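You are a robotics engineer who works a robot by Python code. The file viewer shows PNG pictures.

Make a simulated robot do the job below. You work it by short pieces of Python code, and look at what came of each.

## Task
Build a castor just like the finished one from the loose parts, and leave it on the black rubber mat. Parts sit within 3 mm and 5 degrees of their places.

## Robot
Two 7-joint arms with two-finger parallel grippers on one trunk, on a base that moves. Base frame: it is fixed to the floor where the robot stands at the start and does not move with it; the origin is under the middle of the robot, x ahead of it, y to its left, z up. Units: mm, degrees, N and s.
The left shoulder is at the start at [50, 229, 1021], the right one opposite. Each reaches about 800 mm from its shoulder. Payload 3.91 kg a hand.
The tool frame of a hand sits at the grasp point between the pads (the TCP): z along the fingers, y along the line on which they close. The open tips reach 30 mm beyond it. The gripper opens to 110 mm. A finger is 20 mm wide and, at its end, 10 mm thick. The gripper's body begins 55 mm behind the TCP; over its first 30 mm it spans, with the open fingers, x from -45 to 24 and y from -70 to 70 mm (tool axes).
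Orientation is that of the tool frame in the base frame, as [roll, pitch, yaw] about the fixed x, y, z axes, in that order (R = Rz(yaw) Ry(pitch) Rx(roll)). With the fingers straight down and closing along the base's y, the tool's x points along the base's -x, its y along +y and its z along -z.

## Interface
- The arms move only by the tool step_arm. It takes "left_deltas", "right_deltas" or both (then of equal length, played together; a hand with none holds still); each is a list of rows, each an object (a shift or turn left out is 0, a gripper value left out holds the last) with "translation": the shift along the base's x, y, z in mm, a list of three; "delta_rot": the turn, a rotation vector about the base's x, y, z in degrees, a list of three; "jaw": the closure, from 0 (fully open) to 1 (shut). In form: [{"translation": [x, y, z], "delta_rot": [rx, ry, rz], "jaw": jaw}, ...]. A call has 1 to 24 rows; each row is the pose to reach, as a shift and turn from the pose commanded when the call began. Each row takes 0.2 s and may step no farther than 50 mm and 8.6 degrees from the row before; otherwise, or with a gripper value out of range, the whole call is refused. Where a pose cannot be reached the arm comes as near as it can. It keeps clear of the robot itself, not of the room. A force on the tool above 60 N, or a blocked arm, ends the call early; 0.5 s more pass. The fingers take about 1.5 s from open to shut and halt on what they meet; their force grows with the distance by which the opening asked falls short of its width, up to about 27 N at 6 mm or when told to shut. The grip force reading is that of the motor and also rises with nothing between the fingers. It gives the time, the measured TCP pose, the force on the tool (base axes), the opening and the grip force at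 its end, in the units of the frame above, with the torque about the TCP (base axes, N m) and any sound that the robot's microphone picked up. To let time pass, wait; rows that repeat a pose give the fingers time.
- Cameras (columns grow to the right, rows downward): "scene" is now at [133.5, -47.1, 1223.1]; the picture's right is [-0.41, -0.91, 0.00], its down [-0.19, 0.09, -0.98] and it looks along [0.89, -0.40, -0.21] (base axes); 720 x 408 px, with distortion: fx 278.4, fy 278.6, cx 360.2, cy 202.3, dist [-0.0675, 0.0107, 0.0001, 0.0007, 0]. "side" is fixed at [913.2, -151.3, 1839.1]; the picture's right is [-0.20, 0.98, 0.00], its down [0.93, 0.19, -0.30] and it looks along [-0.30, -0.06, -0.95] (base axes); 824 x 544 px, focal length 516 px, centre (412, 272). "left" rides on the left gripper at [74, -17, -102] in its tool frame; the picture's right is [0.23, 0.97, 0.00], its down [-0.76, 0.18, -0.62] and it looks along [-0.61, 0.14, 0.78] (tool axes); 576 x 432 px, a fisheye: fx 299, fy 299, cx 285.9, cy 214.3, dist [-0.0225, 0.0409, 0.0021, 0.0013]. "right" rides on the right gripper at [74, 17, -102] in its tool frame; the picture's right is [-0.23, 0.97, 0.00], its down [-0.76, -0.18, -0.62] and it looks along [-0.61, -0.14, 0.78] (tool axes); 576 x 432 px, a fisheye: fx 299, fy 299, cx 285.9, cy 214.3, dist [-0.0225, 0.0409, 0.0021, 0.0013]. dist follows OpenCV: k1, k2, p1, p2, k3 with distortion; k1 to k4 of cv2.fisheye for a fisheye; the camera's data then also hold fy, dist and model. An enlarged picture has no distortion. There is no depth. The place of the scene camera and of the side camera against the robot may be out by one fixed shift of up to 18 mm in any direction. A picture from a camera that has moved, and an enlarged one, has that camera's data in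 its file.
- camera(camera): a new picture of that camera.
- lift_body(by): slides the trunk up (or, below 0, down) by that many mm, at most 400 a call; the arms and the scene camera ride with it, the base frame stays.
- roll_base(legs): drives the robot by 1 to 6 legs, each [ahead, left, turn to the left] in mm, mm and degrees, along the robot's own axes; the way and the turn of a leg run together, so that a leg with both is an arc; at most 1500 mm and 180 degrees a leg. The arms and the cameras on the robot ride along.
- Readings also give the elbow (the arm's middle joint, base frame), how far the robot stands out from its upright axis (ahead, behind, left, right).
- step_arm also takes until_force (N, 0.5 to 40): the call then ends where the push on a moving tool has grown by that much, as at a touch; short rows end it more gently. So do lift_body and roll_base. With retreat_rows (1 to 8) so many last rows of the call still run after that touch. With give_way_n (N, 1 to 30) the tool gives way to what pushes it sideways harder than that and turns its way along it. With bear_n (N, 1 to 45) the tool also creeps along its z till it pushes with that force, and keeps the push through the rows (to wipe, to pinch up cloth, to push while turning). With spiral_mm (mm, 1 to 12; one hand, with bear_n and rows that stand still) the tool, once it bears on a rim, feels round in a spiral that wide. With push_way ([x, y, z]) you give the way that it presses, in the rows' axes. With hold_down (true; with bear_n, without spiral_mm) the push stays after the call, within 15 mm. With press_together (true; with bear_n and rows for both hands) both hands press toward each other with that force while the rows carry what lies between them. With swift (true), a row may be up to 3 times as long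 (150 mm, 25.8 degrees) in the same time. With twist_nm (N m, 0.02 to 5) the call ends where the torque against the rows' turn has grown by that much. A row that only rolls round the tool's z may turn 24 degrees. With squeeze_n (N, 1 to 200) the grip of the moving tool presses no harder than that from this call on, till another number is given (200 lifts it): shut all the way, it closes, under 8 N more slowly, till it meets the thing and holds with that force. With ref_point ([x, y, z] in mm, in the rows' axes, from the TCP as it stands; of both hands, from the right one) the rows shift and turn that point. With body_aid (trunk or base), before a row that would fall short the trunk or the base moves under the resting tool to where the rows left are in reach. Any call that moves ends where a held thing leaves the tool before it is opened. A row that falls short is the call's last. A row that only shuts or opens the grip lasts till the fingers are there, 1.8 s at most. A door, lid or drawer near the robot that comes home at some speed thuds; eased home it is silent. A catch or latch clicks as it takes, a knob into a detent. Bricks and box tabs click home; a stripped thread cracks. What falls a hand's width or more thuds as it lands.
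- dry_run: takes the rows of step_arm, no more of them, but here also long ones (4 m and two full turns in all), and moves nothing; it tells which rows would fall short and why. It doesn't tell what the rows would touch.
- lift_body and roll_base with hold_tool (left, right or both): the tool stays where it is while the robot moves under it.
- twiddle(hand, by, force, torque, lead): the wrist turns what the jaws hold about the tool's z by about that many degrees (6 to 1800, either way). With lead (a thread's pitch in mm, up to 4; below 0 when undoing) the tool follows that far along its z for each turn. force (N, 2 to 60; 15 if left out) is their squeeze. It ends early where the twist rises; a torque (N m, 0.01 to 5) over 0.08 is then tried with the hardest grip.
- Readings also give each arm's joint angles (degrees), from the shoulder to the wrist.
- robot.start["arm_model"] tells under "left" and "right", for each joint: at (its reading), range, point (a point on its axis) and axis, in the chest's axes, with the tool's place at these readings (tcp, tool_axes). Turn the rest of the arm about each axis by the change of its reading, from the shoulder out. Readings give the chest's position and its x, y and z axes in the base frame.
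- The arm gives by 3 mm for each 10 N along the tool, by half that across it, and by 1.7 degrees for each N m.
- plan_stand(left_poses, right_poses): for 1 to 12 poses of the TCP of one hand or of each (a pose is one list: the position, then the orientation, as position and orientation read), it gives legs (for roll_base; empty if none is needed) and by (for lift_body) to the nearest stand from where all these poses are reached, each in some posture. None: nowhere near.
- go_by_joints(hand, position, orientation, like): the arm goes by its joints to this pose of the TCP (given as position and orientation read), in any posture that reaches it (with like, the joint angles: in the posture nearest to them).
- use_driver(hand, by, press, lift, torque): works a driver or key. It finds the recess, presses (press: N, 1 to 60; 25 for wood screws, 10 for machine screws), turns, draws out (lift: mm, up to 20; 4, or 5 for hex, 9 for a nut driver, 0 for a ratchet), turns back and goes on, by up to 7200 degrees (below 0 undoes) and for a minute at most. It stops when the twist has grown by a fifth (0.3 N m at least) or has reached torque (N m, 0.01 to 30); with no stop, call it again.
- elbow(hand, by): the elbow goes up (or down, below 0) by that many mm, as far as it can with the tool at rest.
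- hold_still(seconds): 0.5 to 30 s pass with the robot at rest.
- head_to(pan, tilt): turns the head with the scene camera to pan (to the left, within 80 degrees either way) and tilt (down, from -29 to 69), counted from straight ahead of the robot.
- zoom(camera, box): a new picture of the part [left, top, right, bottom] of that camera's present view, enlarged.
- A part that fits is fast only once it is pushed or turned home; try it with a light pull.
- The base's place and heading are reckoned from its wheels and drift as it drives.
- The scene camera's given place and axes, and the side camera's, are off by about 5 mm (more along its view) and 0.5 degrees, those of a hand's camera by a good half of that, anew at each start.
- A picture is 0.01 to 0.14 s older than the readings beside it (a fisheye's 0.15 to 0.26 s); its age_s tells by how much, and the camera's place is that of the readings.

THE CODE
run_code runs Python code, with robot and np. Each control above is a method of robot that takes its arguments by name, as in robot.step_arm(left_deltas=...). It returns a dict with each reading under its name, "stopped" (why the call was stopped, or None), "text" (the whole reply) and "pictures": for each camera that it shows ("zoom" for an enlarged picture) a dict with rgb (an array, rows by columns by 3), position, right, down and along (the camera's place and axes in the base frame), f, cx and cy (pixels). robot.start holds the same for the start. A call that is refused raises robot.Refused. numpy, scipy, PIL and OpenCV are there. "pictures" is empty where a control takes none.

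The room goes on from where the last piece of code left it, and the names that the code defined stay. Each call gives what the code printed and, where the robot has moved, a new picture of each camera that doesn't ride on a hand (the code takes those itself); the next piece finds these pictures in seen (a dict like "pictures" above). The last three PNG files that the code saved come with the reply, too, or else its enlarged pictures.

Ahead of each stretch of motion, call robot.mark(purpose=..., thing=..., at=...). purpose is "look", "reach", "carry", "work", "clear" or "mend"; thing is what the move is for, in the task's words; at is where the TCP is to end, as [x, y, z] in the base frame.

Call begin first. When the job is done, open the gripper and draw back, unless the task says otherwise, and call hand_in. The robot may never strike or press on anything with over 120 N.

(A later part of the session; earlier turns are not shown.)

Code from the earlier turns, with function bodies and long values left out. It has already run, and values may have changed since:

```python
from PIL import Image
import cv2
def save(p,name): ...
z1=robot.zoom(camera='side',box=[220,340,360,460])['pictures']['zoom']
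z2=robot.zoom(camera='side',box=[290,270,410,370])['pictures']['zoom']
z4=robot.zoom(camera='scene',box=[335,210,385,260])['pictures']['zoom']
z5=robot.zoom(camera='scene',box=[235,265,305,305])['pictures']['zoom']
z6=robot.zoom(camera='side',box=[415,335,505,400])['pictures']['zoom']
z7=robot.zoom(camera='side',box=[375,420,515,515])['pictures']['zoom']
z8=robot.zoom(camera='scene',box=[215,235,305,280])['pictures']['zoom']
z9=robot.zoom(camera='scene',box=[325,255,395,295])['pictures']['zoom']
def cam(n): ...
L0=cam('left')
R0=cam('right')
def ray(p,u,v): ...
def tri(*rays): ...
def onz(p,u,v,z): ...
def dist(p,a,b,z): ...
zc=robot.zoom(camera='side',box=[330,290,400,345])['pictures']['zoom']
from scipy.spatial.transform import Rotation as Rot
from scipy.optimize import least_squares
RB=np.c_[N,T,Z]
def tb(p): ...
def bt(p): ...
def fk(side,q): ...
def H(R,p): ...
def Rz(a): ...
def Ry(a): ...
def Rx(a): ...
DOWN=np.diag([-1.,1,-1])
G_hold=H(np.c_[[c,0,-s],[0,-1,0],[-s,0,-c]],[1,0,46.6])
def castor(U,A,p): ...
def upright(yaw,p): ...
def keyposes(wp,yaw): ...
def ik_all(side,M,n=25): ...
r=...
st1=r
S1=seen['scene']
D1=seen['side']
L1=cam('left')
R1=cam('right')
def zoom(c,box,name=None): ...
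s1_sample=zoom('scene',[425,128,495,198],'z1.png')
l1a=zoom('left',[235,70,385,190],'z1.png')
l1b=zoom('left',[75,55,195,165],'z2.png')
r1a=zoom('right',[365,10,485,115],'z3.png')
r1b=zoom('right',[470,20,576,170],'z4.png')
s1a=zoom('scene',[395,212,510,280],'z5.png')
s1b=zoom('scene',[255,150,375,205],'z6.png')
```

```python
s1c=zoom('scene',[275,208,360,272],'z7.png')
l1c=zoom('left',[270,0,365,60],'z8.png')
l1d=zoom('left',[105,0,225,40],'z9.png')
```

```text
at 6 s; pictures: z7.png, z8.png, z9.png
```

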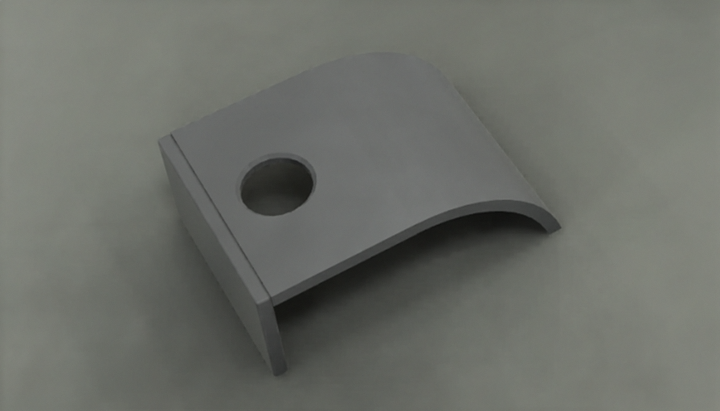

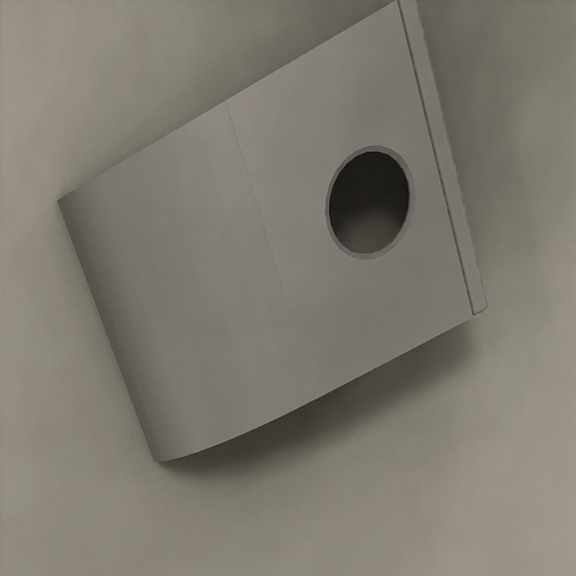

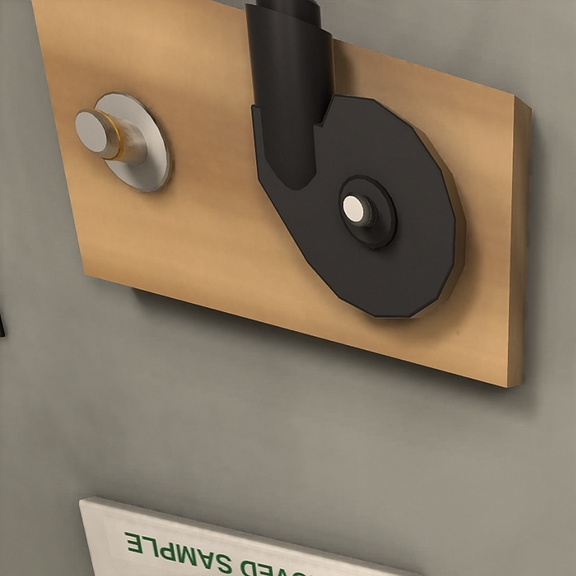

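```python
OBS=[]
def add(p,key,**pts):
    for k,uv in pts.items(): OBS.append((p,key,k,uv))
add(z2,'side',axle=(485,283),stem=(261,191),b1=(261,80),b2=(651,248),b3=(556,462),b4=(157,286))
add(z1,'side',sstem=(251,258),p1=(324,77),p2=(629,214),shf1=(272,165),shf2=(189,321),shr1=(496,266),shr2=(421,425))
add(z6,'side',hole=(512.5,242),hf1=(562,83),hf2=(639,360),hr1=(171,199),hr2=(241,472))
add(z7,'side',w1=(192.5,182),w2=(604.5,364.5))
add(z9,'scene0',axle=(211,47),stem=(543,64),b1=(686,224),b2=(66,284),b3=(31,132),b4=(594,84),b1b=(683,320),b2b=(68,385),mouth=(349,217))
add(z4,'scene0',sstem=(411,48),shf1=(477,139),shr1=(249,229),shfb=(472,222),swc=(357.5,251),p1=(557,378))
add(z5,'scene0',hole=(249,158),hf1=(244,238),hf2=(103,150),hr1=(573,223),hfb=(251,371))
add(z8,'scene0',w1=(552,175),w2=(178,205))
add(l1a,'left',w1=(140.5,281.5),w2=(424.5,340))
add(l1b,'left',sstem=(156,403),p1=(167,138),p2=(499,213),shf1=(131,294),shr1=(392,320),swc=(302,292))
add(l1c,'left',hole=(370.5,203),hf2=(487,309),hr1=(58,201),hr2=(155,461))
add(l1d,'left',axle=(353,209),stem=(91,131),b2=(514,94),b3=(507,388),b4=(85,274),p1=(79,499))
add(r1a,'right',axle=(392,331),stem=(157.5,380.5),b1=(78,281),b2=(470,174),b3=(423,395),b4=(80,478),b1b=(63,276))
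add(r1b,'right',hole=(390.5,175),hf1=(425,89),hf2=(449,185),hr1=(187,245),hr2=(221,315),w1=(155,496),w2=(355,453))
add(s1a,'scene',axle=(235.5,85.5),stem=(541,132),b1=(645,317),b2=(73,281),b3=(61,55),b4=(568,82),b1b=(611,366),b2b=(62,331),mouth=(337,287))
add(s1b,'scene',w1=(541.5,187),w2=(173.5,172.5))
add(s1c,'scene',hole=(276,184),hf1=(258,305),hf2=(158,140),hr1=(561,227),hfb=(276,377))
add(s1_sample,'scene',sstem=(464,39),shf1=(517,167),shr1=(229,224),shfb=(481,245),swc=(342,257))
PRI={'side':(30,1.5),'scene0':(30,1.5),'scene':(12,0.5),'left':(2,0.25),'right':(2,0.25)}
def camR(p):
    R=np.c_[p['right'],p['down'],p['along']];u,_,vt=np.linalg.svd(R);return u@vt
def locdir(p,uv):
    o,d=ray(p,*uv);R=np.c_[p['right'],p['down'],p['along']];d=np.linalg.solve(R,d);return d/np.linalg.norm(d)
def BA(OBS,PRI,extra=None,verbose=True):
    keys=sorted({o[1] for o in OBS});names=sorted({o[2] for o in OBS})
    names=[n for n in names if sum(o[2]==n for o in OBS)>1]
    O=[o for o in OBS if o[2] in names]
    X0=np.array([tri(*[ray(o[0],*o[3]) for o in O if o[2]==n])[0] for n in names])
    ki=np.array([keys.index(o[1]) for o in O]);ni=np.array([names.index(o[2]) for o in O])
    Rs=np.array([camR(o[0]) for o in O]);Ps=np.array([o[0]['position'] for o in O],float);Ds=np.array([locdir(o[0],o[3]) for o in O])
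    sg=np.array([[PRI[k][0]]*3+[PRI[k][1]]*3 for k in keys])
    def res(x):
        E=x[:6*len(keys)].reshape(-1,6);X=x[6*len(keys):].reshape(-1,3)
        dR=Rot.from_rotvec(np.radians(E[:,3:])).as_matrix()
        o=Ps+np.einsum('nij,nj->ni',Rs,E[ki,:3]);d=np.einsum('nij,njk,nk->ni',Rs,dR[ki],Ds)
        e=np.cross(X[ni]-o,d)/0.35
        ex=extra(dict(zip(names,X)),dict(zip(keys,E))) if extra else []
        return np.r_[e.ravel(),(E/sg).ravel(),ex]
    r=least_squares(res,np.r_[np.zeros(6*len(keys)),X0.ravel()],loss='soft_l1',f_scale=2)
    E=dict(zip(keys,r.x[:6*len(keys)].reshape(-1,6)));X=dict(zip(names,r.x[6*len(keys):].reshape(-1,3)))
    if verbose:
        e=np.linalg.norm(r.fun[:3*len(O)].reshape(-1,3),axis=1)*0.35
        print('rms',np.sqrt((e**2).mean()),[(O[i][1],O[i][2],round(e[i],1)) for i in np.argsort(-e)[:5]])
        for k in keys: print(k,E[k])
    return E,X
def level(X,E):
    return np.array([X['b1'][2]-X['b2'][2],X['b2'][2]-X['b3'][2],X['b3'][2]-X['b4'][2],X['w1'][2]-X['w2'][2],X['b1b'][2]-X['hfb'][2],X['p1'][2]-X['p2'][2],X['shf1'][2]-X['shf2'][2] if 'shf2' in X else 0])/0.3
E,X=BA(OBS,PRI,level)
for n in X: print(n,tb(X[n]))
```

```text
rms 0.311939754086697 [('left', 'p2', np.float64(1.0)), ('side', 'p2', np.float64(0.9)), ('scene0', 'b4', np.float64(0.9)), ('side', 'b3', np.float64(0.7)), ('side', 'b4', np.float64(0.6))]
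left [-1.68  0.6  -0.   -0.29 -0.03 -0.12]
right [ 0.84 -0.59 -0.38  0.1  -0.02  0.02]
scene [-16.1   13.55  -0.33  -0.5    0.06  -0.63]
scene0 [-14.    10.5   -3.84  -0.41   0.45  -0.48]
side [ 7.76 -2.7   7.6   0.07  0.03  0.11]
axle [ 771.54 -109.52  922.88]
b1 [ 730.79 -219.2   885.25]
b1b [ 730.8  -219.06  860.02]
b2 [731.45 -68.72 885.33]
b2b [731.95 -68.82 859.41]
b3 [811.63 -68.84 885.26]
b4 [ 811.08 -219.66  885.22]
hf1 [722.27  95.15 892.95]
hf2 [771.34 132.58 892.78]
hfb [722.12  95.37 860.07]
hole [758.59  98.2  893.32]
hr1 [774.5   26.3  859.81]
hr2 [823.52  63.59 860.29]
mouth [ 725.58 -134.38  898.66]
p1 [ 891.67 -249.27  869.32]
p2 [ 891.2  -109.49  869.23]
shf1 [ 930.34 -226.77  950.82]
shfb [ 929.69 -225.49  918.38]
shr1 [ 930.37 -139.49  921.44]
sstem [ 961.27 -208.73  978.84]
stem [ 770.88 -194.2   910.81]
swc [ 931.18 -181.37  909.36]
w1 [943.3   49.62 877.65]
w2 [941.8  183.97 877.58]
at 6 s; pictures: none, as the robot has not moved
```

```python
def corr(p,e):
    q=dict(p);R=camR(p);R2=R@Rot.from_rotvec(np.radians(e[3:])).as_matrix()
    q['position']=np.array(p['position'])+R@e[:3];q['right'],q['down'],q['along']=R2.T;return q
def proj(p,P):
    P=np.atleast_2d(np.asarray(P,float));Q=(P-p['position'])@camR(p)
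    K=np.array([[p['f'],0,p['cx']],[0,p.get('fy',p['f']),p['cy']],[0,0,1.]])
    if p.get('dist') is not None:
        d=np.array(p['dist'],float)
        if len(d)==4: return cv2.fisheye.projectPoints(Q[:,None,:].copy(),np.zeros(3),np.zeros(3),K,d)[0][:,0]
        return cv2.projectPoints(Q,np.zeros(3),np.zeros(3),K,d)[0][:,0]
    return Q[:,:2]/Q[:,2:]*p['f']+[p['cx'],p['cy']]
def pose(r,side): return H(Rot.from_euler('xyz',r[side+'_orientation'],degrees=True).as_matrix(),r[side+'_position'])
def ap(M,P): P=np.asarray(P,float);return P@M[:3,:3].T+M[:3,3]
def overlay(p,lines,name,sc=1):
    im=np.ascontiguousarray(p['rgb']).astype(np.uint8).copy()
    if sc!=1: im=cv2.resize(im,None,fx=sc,fy=sc,interpolation=cv2.INTER_CUBIC)
    cols=[(255,255,0),(0,255,0),(255,0,255),(0,255,255),(255,80,0)]
    for i,L in enumerate(lines):
        uv=(proj(p,L)+.5)*sc-.5
        if len(uv)==1: cv2.drawMarker(im,tuple(np.round(uv[0]).astype(int)),cols[i%5],cv2.MARKER_CROSS,9,1)
        else: cv2.polylines(im,[np.round(uv*16).astype(np.int32)],False,cols[i%5],1,cv2.LINE_AA,4)
    Image.fromarray(im).save(name)
def pads(M,w):
    return [ap(M,[[10,s*w/2,-20],[10,s*w/2,30],[-10,s*w/2,30],[-10,s*w/2,-20]]) for s in(1,-1)]+[ap(M,[[10,s*w/2,30],[10,s*(w/2+10),30]]) for s in(1,-1)]
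fl=zoom('left',[110,100,470,280]);fr=zoom('right',[110,100,470,280])
overlay(corr(fl,E['left']),pads(pose(st1,'left'),110),'l.png',2)
overlay(corr(fr,E['right']),pads(pose(st1,'right'),110),'r.png',2)
```

```text
at 6 s; pictures: l.png, r.png
```

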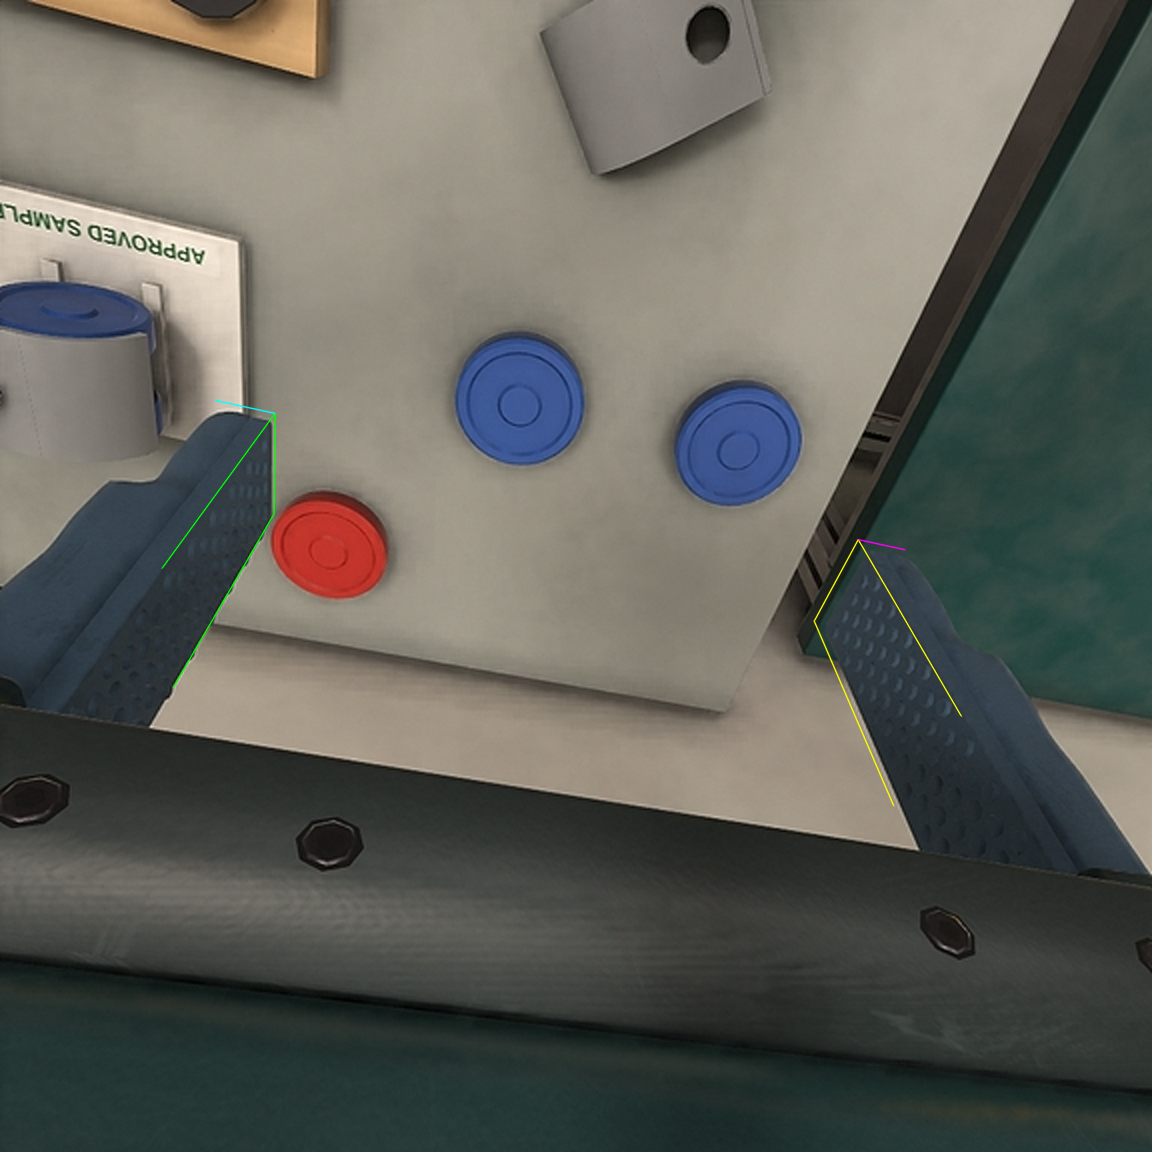

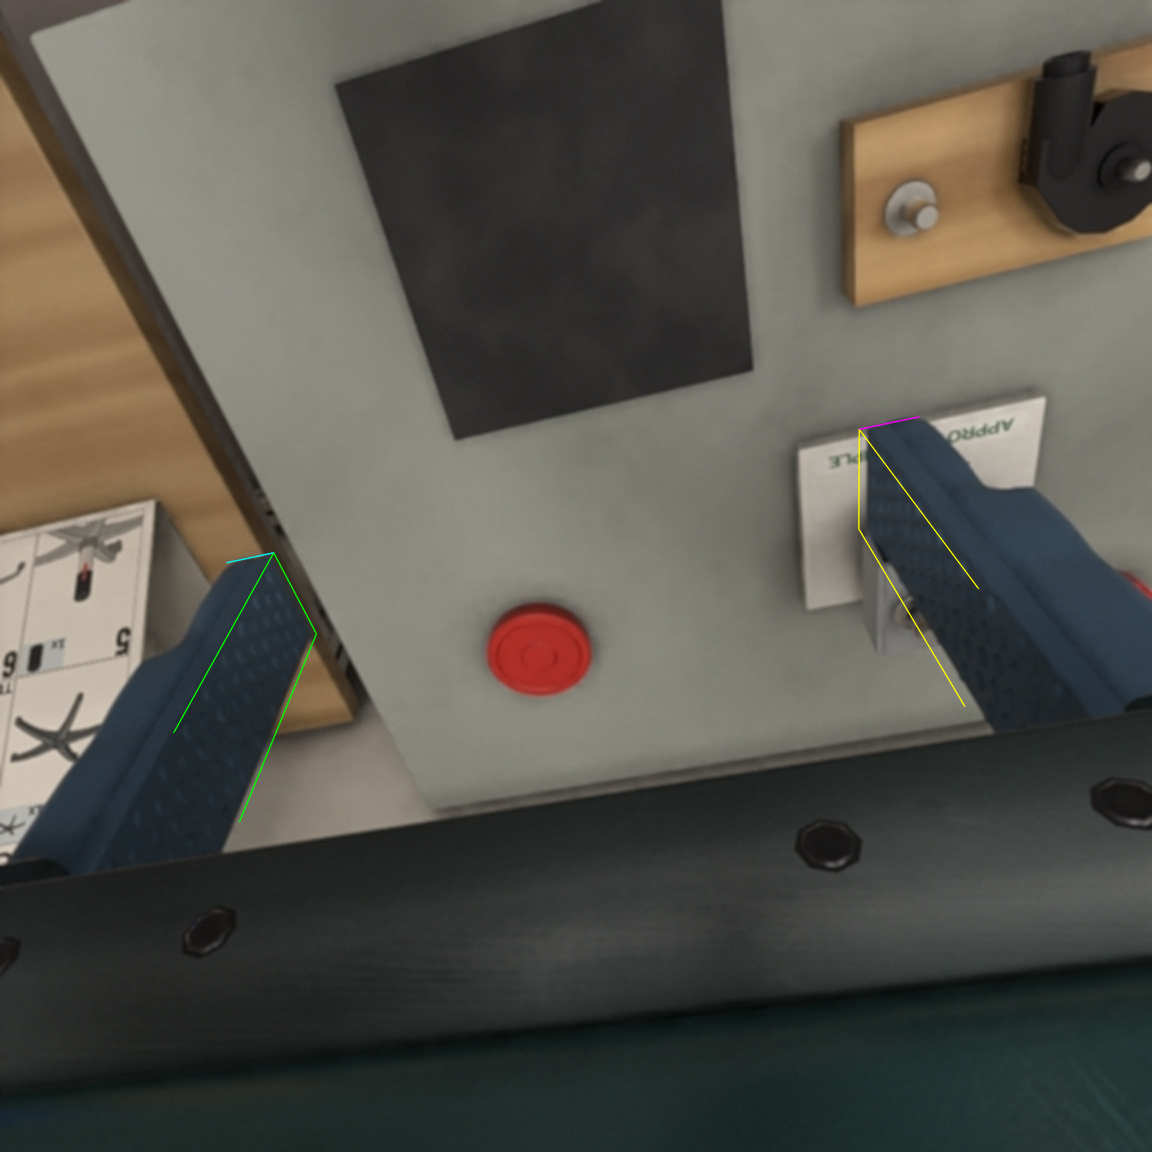

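```python
def mount(p,M): return np.linalg.inv(M)@H(camR(p),p['position'])
mL=mount(fl,pose(st1,'left'));mR=mount(fr,pose(st1,'right'))
np.set_printoptions(precision=3);print(mL,mR,mount(L0,pose(robot.start,'left')),mount(R0,pose(robot.start,'right')),sep='\n');np.set_printoptions(precision=2)
def He(e): return H(Rot.from_rotvec(np.radians(e[3:])).as_matrix(),e[:3])
scrL=[locdir(L1,uv) for uv in [(110.5,261),(202.5,281),(418,308),(476,310.5)]]
scrR=[locdir(R1,uv) for uv in [(471,261.5),(382.5,281.5),(165.5,309),(106.5,311)]]
def mountres(E):
    a=mL@He(E['left']);b=mR@He(E['right']);out=[]
    out+=list((a[:3,3]-[74,-17,-102])/1.0)+list((b[:3,3]-[74,17,-102])/1.0)
    for m,S in((a,scrL),(b,scrR)):
        P=[]
        for d in S:
            d=m[:3,:3]@d;P.append(m[:3,3]+d*(20-m[0,3])/d[0])
        out+=[(P[0][1]+P[3][1])/.4,(P[1][1]+P[2][1])/.3,(P[0][2]-P[3][2])/.3,(P[1][2]-P[2][2])/.3]
    return np.array(out)
print(mountres(E))
E,X=BA(OBS,PRI,lambda X,E:np.r_[level(X,E),mountres(E)])
print(mountres(E))
np.set_printoptions(precision=3);print(mL@He(E['left']),mR@He(E['right']),sep='\n');np.set_printoptions(precision=2)
for n in ['axle','w1','w2','hole','stem','b1b']: print(n,tb(X[n]))
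overlay(corr(fl,E['left']),pads(pose(st1,'left'),110),'l.png',2)
overlay(corr(fr,E['right']),pads(pose(st1,'right'),110),'r.png',2)
```

```text
[[   0.227   -0.763   -0.606   73.072]
 [   0.974    0.176    0.144  -17.642]
 [  -0.003   -0.623    0.783 -102.797]
 [   0.       0.       0.       1.   ]]
[[  -0.226   -0.762   -0.607   73.528]
 [   0.974   -0.175   -0.143   15.98 ]
 [   0.003   -0.623    0.782 -101.872]
 [   0.       0.       0.       1.   ]]
[[   0.227   -0.762   -0.607   73.6  ]
 [   0.974    0.178    0.141  -17.3  ]
 [   0.001   -0.623    0.782 -104.1  ]
 [   0.       0.       0.       1.   ]]
[[  -0.227   -0.761   -0.607   72.4  ]
 [   0.974   -0.178   -0.142   17.28 ]
 [  -0.      -0.624    0.782 -103.07 ]
 [   0.       0.       0.       1.   ]]
[-1.76 -2.17 -1.16  0.02 -0.04  0.2   7.18  8.73  1.99  1.35 -2.83 -4.53
  0.82  0.74]
rms 0.3133960510657558 [('left', 'p2', np.float64(1.0)), ('side', 'p2', np.float64(0.9)), ('scene0', 'b4', np.float64(0.8)), ('side', 'b3', np.float64(0.7)), ('scene0', 'p1', np.float64(0.6))]
left [-2.87 -0.6  -0.12 -0.28 -0.21 -0.19]
right [ 1.51 -0.54 -0.21  0.13 -0.05  0.05]
scene [-14.15  11.91   0.78  -0.51   0.14  -0.62]
scene0 [-13.51   8.53   1.23  -0.41   0.52  -0.5 ]
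side [ 7.08 -3.36 12.87  0.11 -0.04  0.17]
[-1.05 -3.56 -0.51 -0.27  0.57  0.31  0.46 -0.03  1.2   0.92  0.22 -0.28
  0.62  0.63]
[[   0.228   -0.759   -0.61    72.949]
 [   0.974    0.178    0.141  -20.557]
 [   0.002   -0.626    0.78  -102.512]
 [   0.       0.       0.       1.   ]]
[[  -0.227   -0.763   -0.605   73.726]
 [   0.974   -0.176   -0.143   17.571]
 [   0.003   -0.621    0.783 -101.691]
 [   0.       0.       0.       1.   ]]
axle [ 770.9  -111.04  926.27]
w1 [941.24  46.48 881.36]
w2 [939.8  179.56 881.29]
hole [758.26  94.81 896.91]
stem [ 770.17 -195.01  914.39]
b1b [ 730.42 -219.64  864.05]
at 6 s; pictures: l.png, r.png
```

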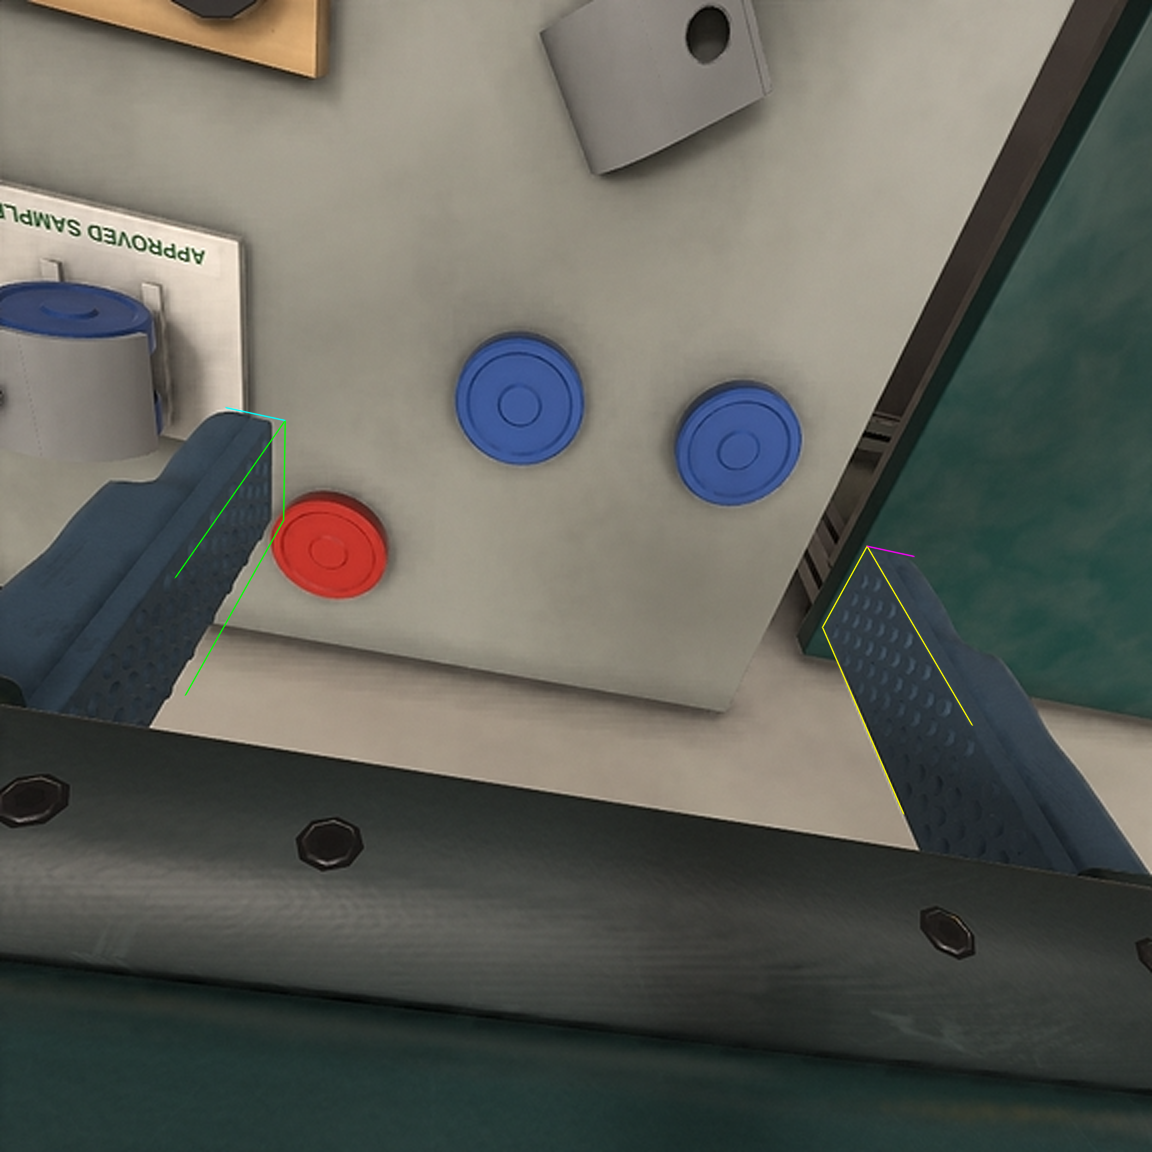

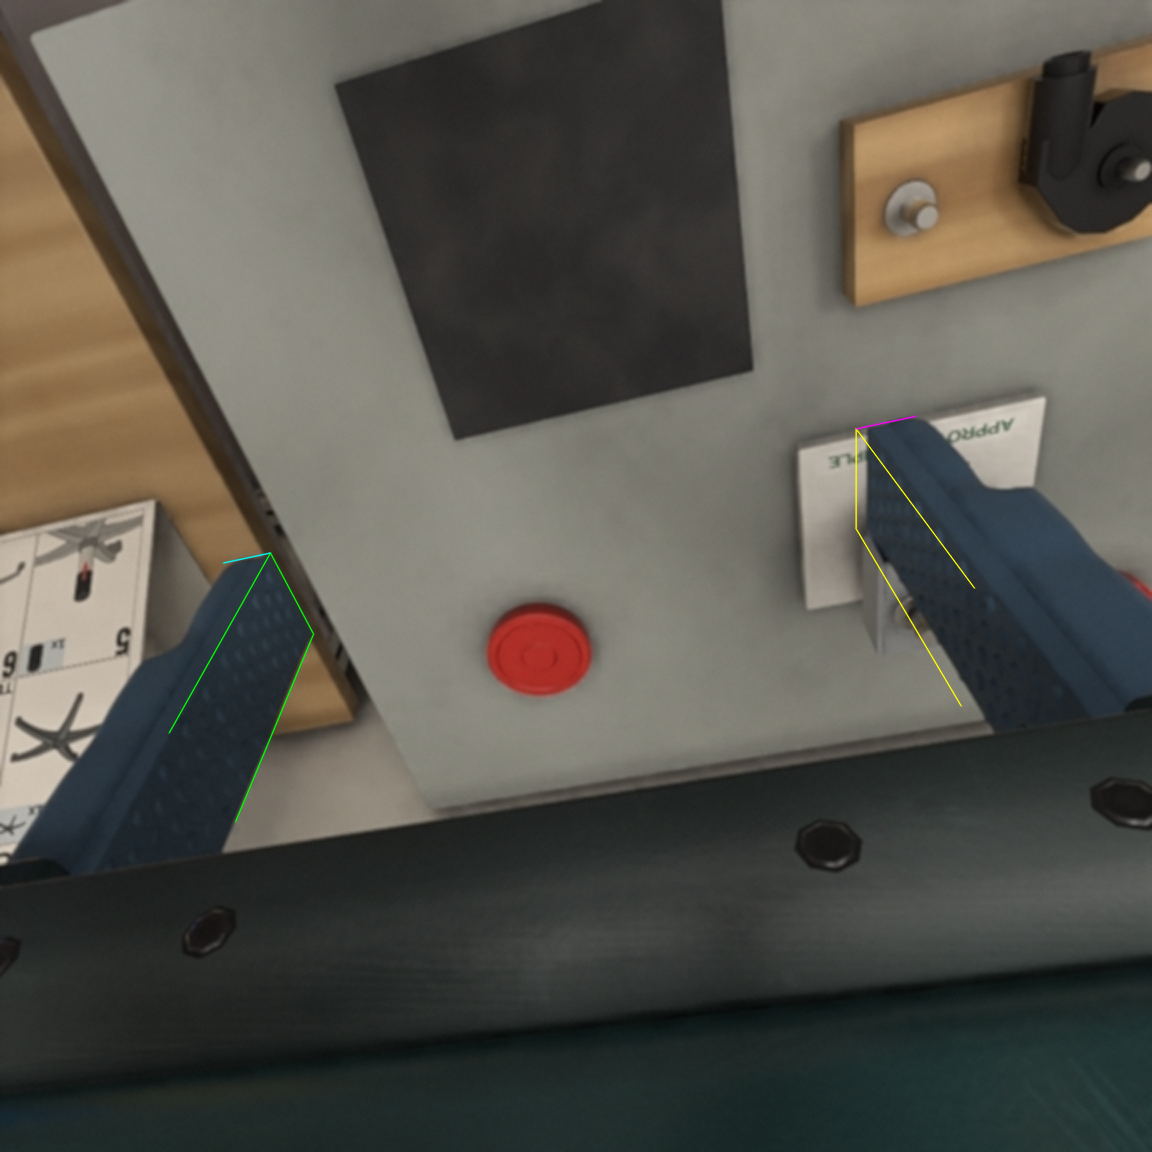

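```python
tp=[zoom('left',[140,115,210,185]),zoom('left',[365,160,435,230]),zoom('right',[145,160,215,230]),zoom('right',[370,115,440,185])]
im=np.vstack([np.hstack([tp[0]['rgb'],tp[1]['rgb']]),np.hstack([tp[2]['rgb'],tp[3]['rgb']])]).astype(float)
Image.fromarray((255*(im/255)**0.6).astype(np.uint8)).save('z1.png')
```

```text
at 6 s; pictures: z1.png
```

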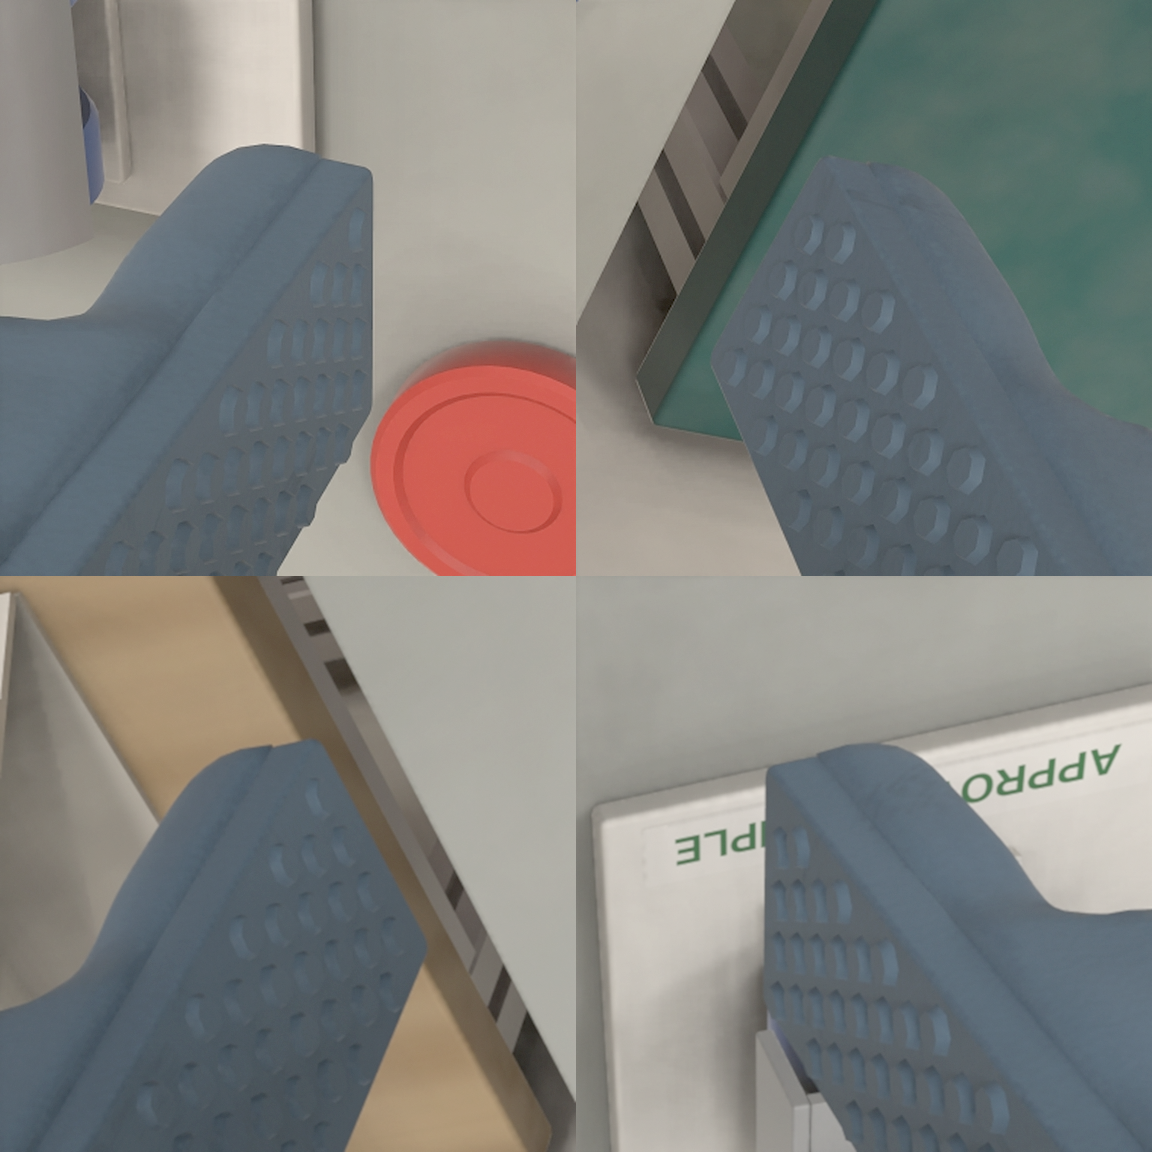

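```python
def nominal(sg):
    R=np.c_[[0.2267*-sg,0.974,0],[-0.762,-sg*0.1772,-0.6232],[-0.607,-sg*0.1415,0.782]];u,_,vt=np.linalg.svd(R)
    return H(u@vt,[73.6,sg*17.1,-102.4])
NOM={'left':nominal(-1),'right':nominal(1)}
TIP={'left':[(locdir(tp[0],(373,170)),[10,-55.8,30]),(locdir(tp[0],(372,411)),[-10,-55.8,30]),(locdir(tp[1],(249,153)),[10,55.8,30]),(locdir(tp[1],(134,363)),[-10,55.8,30])],
     'right':[(locdir(tp[2],(318,162)),[10,-55.8,30]),(locdir(tp[2],(428,369)),[-10,-55.8,30]),(locdir(tp[3],(191,191)),[10,55.8,30]),(locdir(tp[3],(189,431)),[-10,55.8,30])]}
def mountres(E):
    out=[]
    for s in NOM:
        m=NOM[s]@He(E[s])
        for d,P in TIP[s]: out+=list(np.cross(np.array(P)-m[:3,3],m[:3,:3]@d)/0.3)
    return np.array(out)
E,X=BA(OBS,PRI,lambda X,E:np.r_[level(X,E),mountres(E)])
print(mountres(E)*.3)
for n in ['axle','w1','w2','hole','stem','b1b','b1','b2']: print(n,tb(X[n]))

from scipy.interpolate import CubicSpline,PchipInterpolator
from scipy.spatial.transform import RotationSpline
HB=H(RB,[0,0,0])
last=st1
def rows_for(M0,ways,n,jaw=None,ease=True,t0=0,t1=1):
    Ms=[M0]+list(ways)
    d=[0]
    for a,b in zip(Ms[:-1],Ms[1:]):
        d.append(d[-1]+max(np.linalg.norm(a[:3,3]-b[:3,3])/45,np.degrees(Rot.from_matrix(b[:3,:3]@a[:3,:3].T).magnitude())/8,1e-3))
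    d=np.array(d);ps=PchipInterpolator(d,[m[:3,3] for m in Ms])
    rv=PchipInterpolator(d,[Rot.from_matrix(m[:3,:3]@M0[:3,:3].T).as_rotvec(degrees=True) for m in Ms])
    rows=[]
    for i in range(1,n+1):
        u=np.clip((i/n-t0)/(t1-t0),0,1)
        if ease: u=u-0.6*np.sin(2*np.pi*u)/(2*np.pi)*ease
        row={'translation':[float(v) for v in ps(u*d[-1])-M0[:3,3]],'delta_rot':[float(v) for v in rv(u*d[-1])]}
        if jaw is not None: row['jaw']=float(jaw)
        rows.append(row)
    return rows
def ok(rows,vm=48,wm=8.4):
    p=np.zeros(3);R=Rot.identity()
    for r in rows:
        R2=Rot.from_rotvec(r['delta_rot'],degrees=True)
        if np.linalg.norm(np.array(r['translation'])-p)>vm or np.degrees((R2*R.inv()).magnitude())>wm: return False
        p=np.array(r['translation']);R=R2
    return True
def plan(left=None,right=None,jl=None,jr=None,vm=45,wm=8.4,nmin=3,tl=(0,1),tr=(0,1)):
    for ease in (1,0.5,0.15):
        for n in range(nmin,25):
            a={}
            if left is not None: a['left_deltas']=rows_for(pose(last,'left'),left,n,jl,ease,*tl)
            if right is not None: a['right_deltas']=rows_for(pose(last,'right'),right,n,jr,ease,*tr)
            if all(ok(v,vm,wm) for v in a.values()): return a
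    raise ValueError('too long')
def show(r):
    print('stopped:',r['stopped'],'clock',r['clock'])
    for s in('left','right'):
        print(s,'tb',tb(r[s+'_position']),'ori',r[s+'_orientation'],'F(tb)',tb(r[s+'_force']),'M',tb(r[s+'_wrist_torque']),'w',r[s+'_width'],'g',r[s+'_grasp_force'],'q',r[s+'_joint angles'],'el',tb(r[s+'_elbow']))
    known=('left_','right_','clock','trunk travel','robot x','stands out','chest','head pan')
    for l in r['text'].splitlines():
        if not l.startswith(known) or 'mean' in l: print('  >',l)
def step(**a):
    global last
    last=robot.step_arm(**a);show(last);return last
def jaw(w): return 1-w/110
zt=861
GL_pre=HB@H(Rz(75)@DOWN,[*tb(X['w2'])[:2],zt+80])
GR_pass=HB@castor([-1,0,0],[0,0,1],[775,-125,975])@G_hold
a=plan(left=[HB@H(Rz(50)@DOWN,[930,170,zt+170]),GL_pre],right=[GR_pass],jl=jaw(100),jr=jaw(100))
print(len(a['left_deltas']));print(robot.dry_run(**a)['text'])
```

```text
rms 0.3125514109016614 [('left', 'p2', np.float64(1.0)), ('side', 'p2', np.float64(0.9)), ('scene0', 'b4', np.float64(0.9)), ('side', 'b3', np.float64(0.7)), ('side', 'b4', np.float64(0.6))]
left [-2.69 -0.89  1.31 -0.3  -0.05 -0.18]
right [-0.78 -0.73  0.77  0.11 -0.06 -0.07]
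scene [-14.66  15.14   0.67  -0.52   0.06  -0.67]
scene0 [-12.13  12.35  -4.01  -0.42   0.43  -0.52]
side [ 7.07 -2.51  8.54  0.08 -0.02  0.08]
[ 0.07 -0.34 -0.06  0.03  0.24  0.09  0.01 -0.03  0.02 -0.11  0.06 -0.1
  0.01 -0.23 -0.12  0.    0.37  0.21 -0.03 -0.1   0.01 -0.07  0.   -0.04]
axle [ 771.66 -111.2   920.44]
w1 [943.64  48.29 874.94]
w2 [942.01 182.85 874.85]
hole [758.54  96.84 890.72]
stem [ 771.07 -196.05  908.37]
b1b [ 730.93 -221.05  857.46]
b1 [ 730.92 -221.16  882.75]
b2 [731.47 -70.38 882.81]
15
every row is in reach
at 6 s; pictures: scene, side
```

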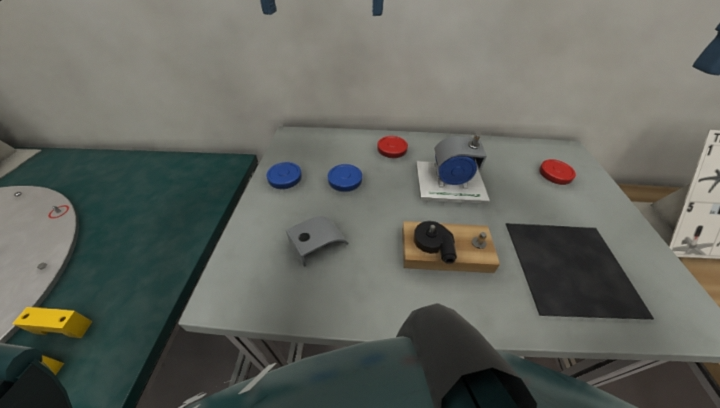

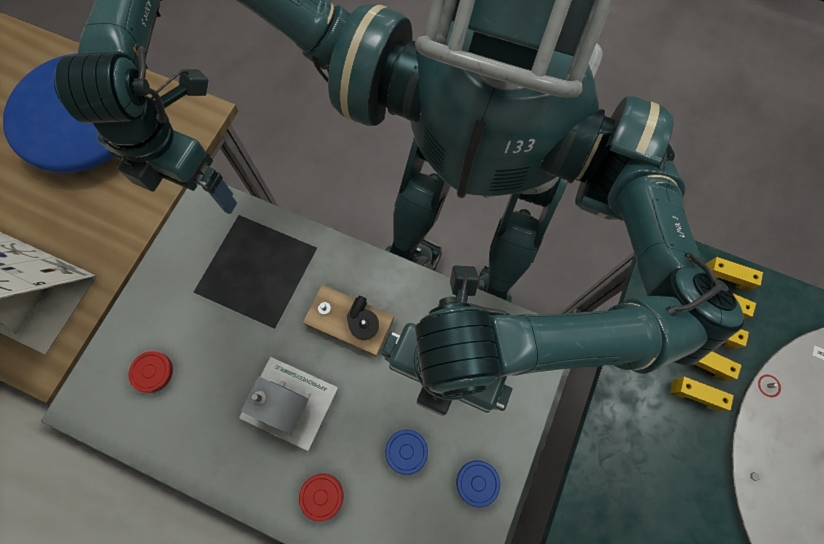

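```python
robot.mark(purpose='reach',thing='blue wheels',at=[float(v) for v in GL_pre[:3,3]-[0,0,50]])
st2=step(**a)
L2=cam('left');R2=cam('right')
def zat(c,P,size,name=None,e=None):
    p=cam(c);p=corr(p,E[c] if e is None else e);u,v=proj(p,P)[0]
    h,w=p['rgb'].shape[:2];k=1 if c in('left','right') else w/h
    return zoom(c,[max(0,u-size*k/2),max(0,v-size/2),min(w,u+size*k/2),min(h,v+size/2)],name)
l2a=zat('left',X['w2'],150,'l.png')
r2a=zat('right',bt([768,-145,895]),230,'r.png')
Image.fromarray(np.hstack([L2['rgb'],R2['rgb']])).save('z1.png')
```

```text
stopped: None clock 9.3
left tb [941.31 183.7  940.9 ] ori [179.7, -0.1, -117.1] F(tb) [ 0.48 -0.82  0.3 ] M [-0.03 -0.01  0.01] w 100.0 g 0.0 q [101.3, 31.7, -110.4, 70.1, -75.6, 80.1, -69.0] el [ 692.12  339.93 1181.9 ]
right tb [ 774.14 -124.7  1022.3 ] ori [-179.7, 14.9, 168.2] F(tb) [-0.52 -0.93 -0.2 ] M [-0.02  0.04 -0.02] w 100.1 g 0.0 q [-65.3, 146.7, 77.7, 118.7, -86.0, 80.1, -96.7] el [ 662.57 -415.75 1242.  ]
  > left joints allow a turn about the tool's z of: [100.0, -250.0]
  > right joints allow a turn about the tool's z of: [260.0, -70.0]
at 9 s; pictures: scene, side, l.png, r.png, z1.png
```

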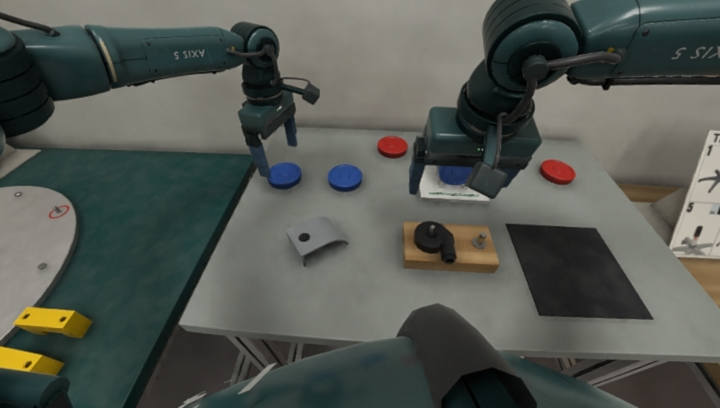

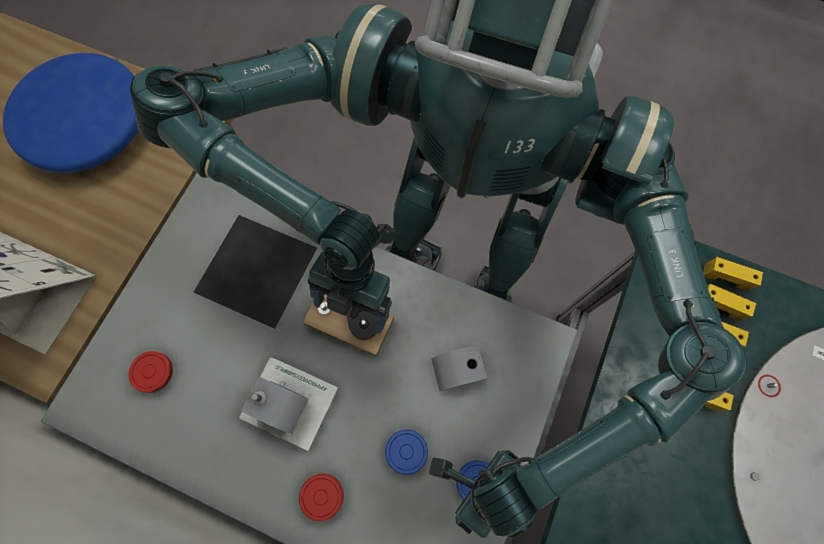

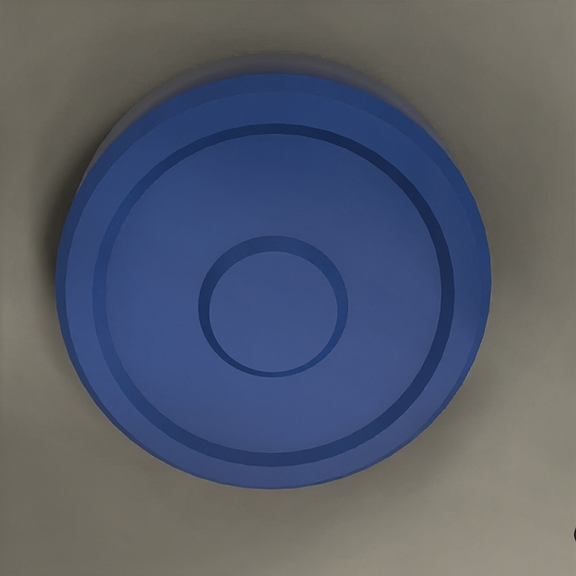

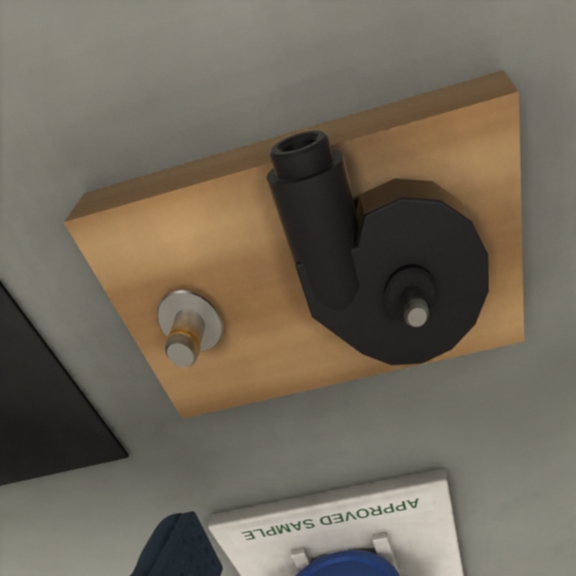

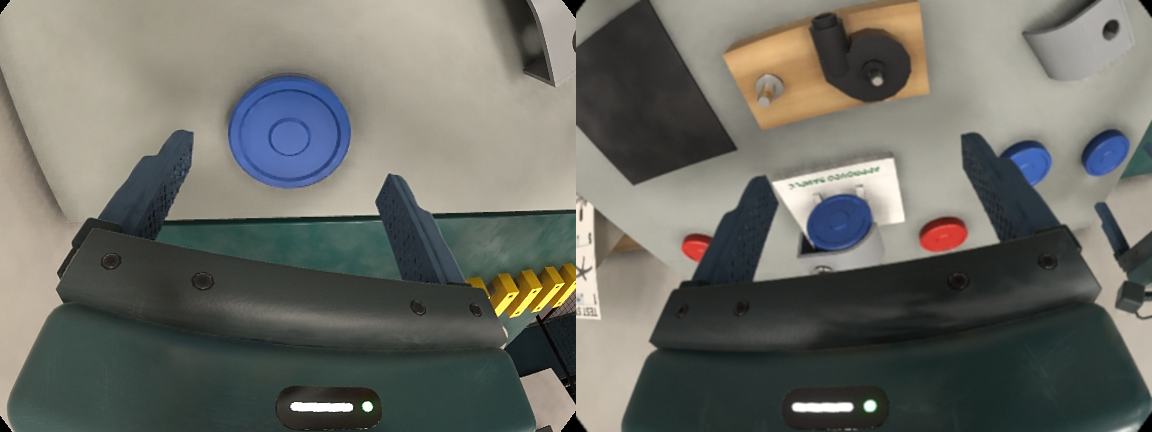

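```python
add(l2a,'left',w2=(274,312.5))
add(r2a,'right',axle=(417,316.5),stem=(180,354.5),b1=(66,222),b2=(519,91),b3=(524,341),b4=(182,419),b1b=(86,193),b2b=(503,70),mouth=(299,143))
E,X=BA(OBS,PRI,lambda X,E:np.r_[level(X,E),mountres(E)])
for n in ['axle','mouth','w1','w2','hole','stem','b1b','b2b','b1','b2','hfb']: print(n,tb(X[n]))
def circ(M,r,z,n=60):
    t=np.linspace(0,2*np.pi,n);return ap(M,np.c_[r*np.cos(t),r*np.sin(t),z+0*t])
Mw=H(np.eye(3),X['w2'])
overlay(corr(l2a,E['left']),[circ(Mw,37.5,-1.5),circ(Mw,11,0),circ(Mw,37.5,-16)],'l.png',2)
def body_lines(C):
    S=C@H(np.c_[[0,1,0],[0,0,1],[1,0,0]],[0,25,0])
    return [circ(C,28,10),circ(C,3,25.5),circ(S,12,40.5),circ(S,9,46),circ(S,5,46),ap(C,[[0,37,0],[40.5,37,0]]),ap(C,[[25,13,0],[40.5,13,0]])]
Cb=HB@castor([-1,0,0],[0,0,1],tb(X['axle'])-[0,0,25.5])
overlay(corr(r2a,E['right']),body_lines(Cb),'r.png',2)
overlay(corr(zc,E['side']),body_lines(Cb),'z1.png',1)
GR_pre=HB@castor([-1,0,0],[0,0,1],tb(X['w1'])+[0,0,-30.5+45])@G_hold
print(robot.dry_run(**plan(right=[GR_pre]))['text'])
```

```text
rms 0.330562362656362 [('left', 'p2', np.float64(0.9)), ('side', 'p2', np.float64(0.9)), ('scene0', 'b4', np.float64(0.8)), ('side', 'b4', np.float64(0.8)), ('side', 'b3', np.float64(0.7))]
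left [-2.88 -1.38  1.45 -0.5   0.   -0.09]
right [-0.93 -0.96  0.74  0.02 -0.06 -0.01]
scene [-15.93  16.55   1.59  -0.35   0.12  -0.59]
scene0 [-13.73  15.1   -4.41  -0.27   0.5   -0.42]
side [ 6.68 -4.19  8.44 -0.11  0.03  0.13]
axle [ 772.56 -110.47  919.15]
mouth [ 726.08 -135.18  895.02]
w1 [945.08  49.06 874.29]
w2 [943.57 183.74 874.24]
hole [759.65  97.89 889.67]
stem [ 771.92 -195.5   906.9 ]
b1b [ 731.85 -220.32  855.69]
b2b [732.58 -69.36 855.82]
b1 [ 731.76 -220.41  881.19]
b2 [732.44 -69.41 881.43]
hfb [723.54  95.22 855.79]
right hand would fall short: row 1, 2, 3, 4, 5, 6, 7, 8, 9, 10 (row 1: joint 1, 2 at its end (1 is at the shoulder); short by 9.0 mm and 0.0 degrees; another posture of the arm reaches the last pose; with body_aid the robot looks for a place from which the rows are in reach)
at 9 s; pictures: scene, side, l.png, r.png, z1.png
```

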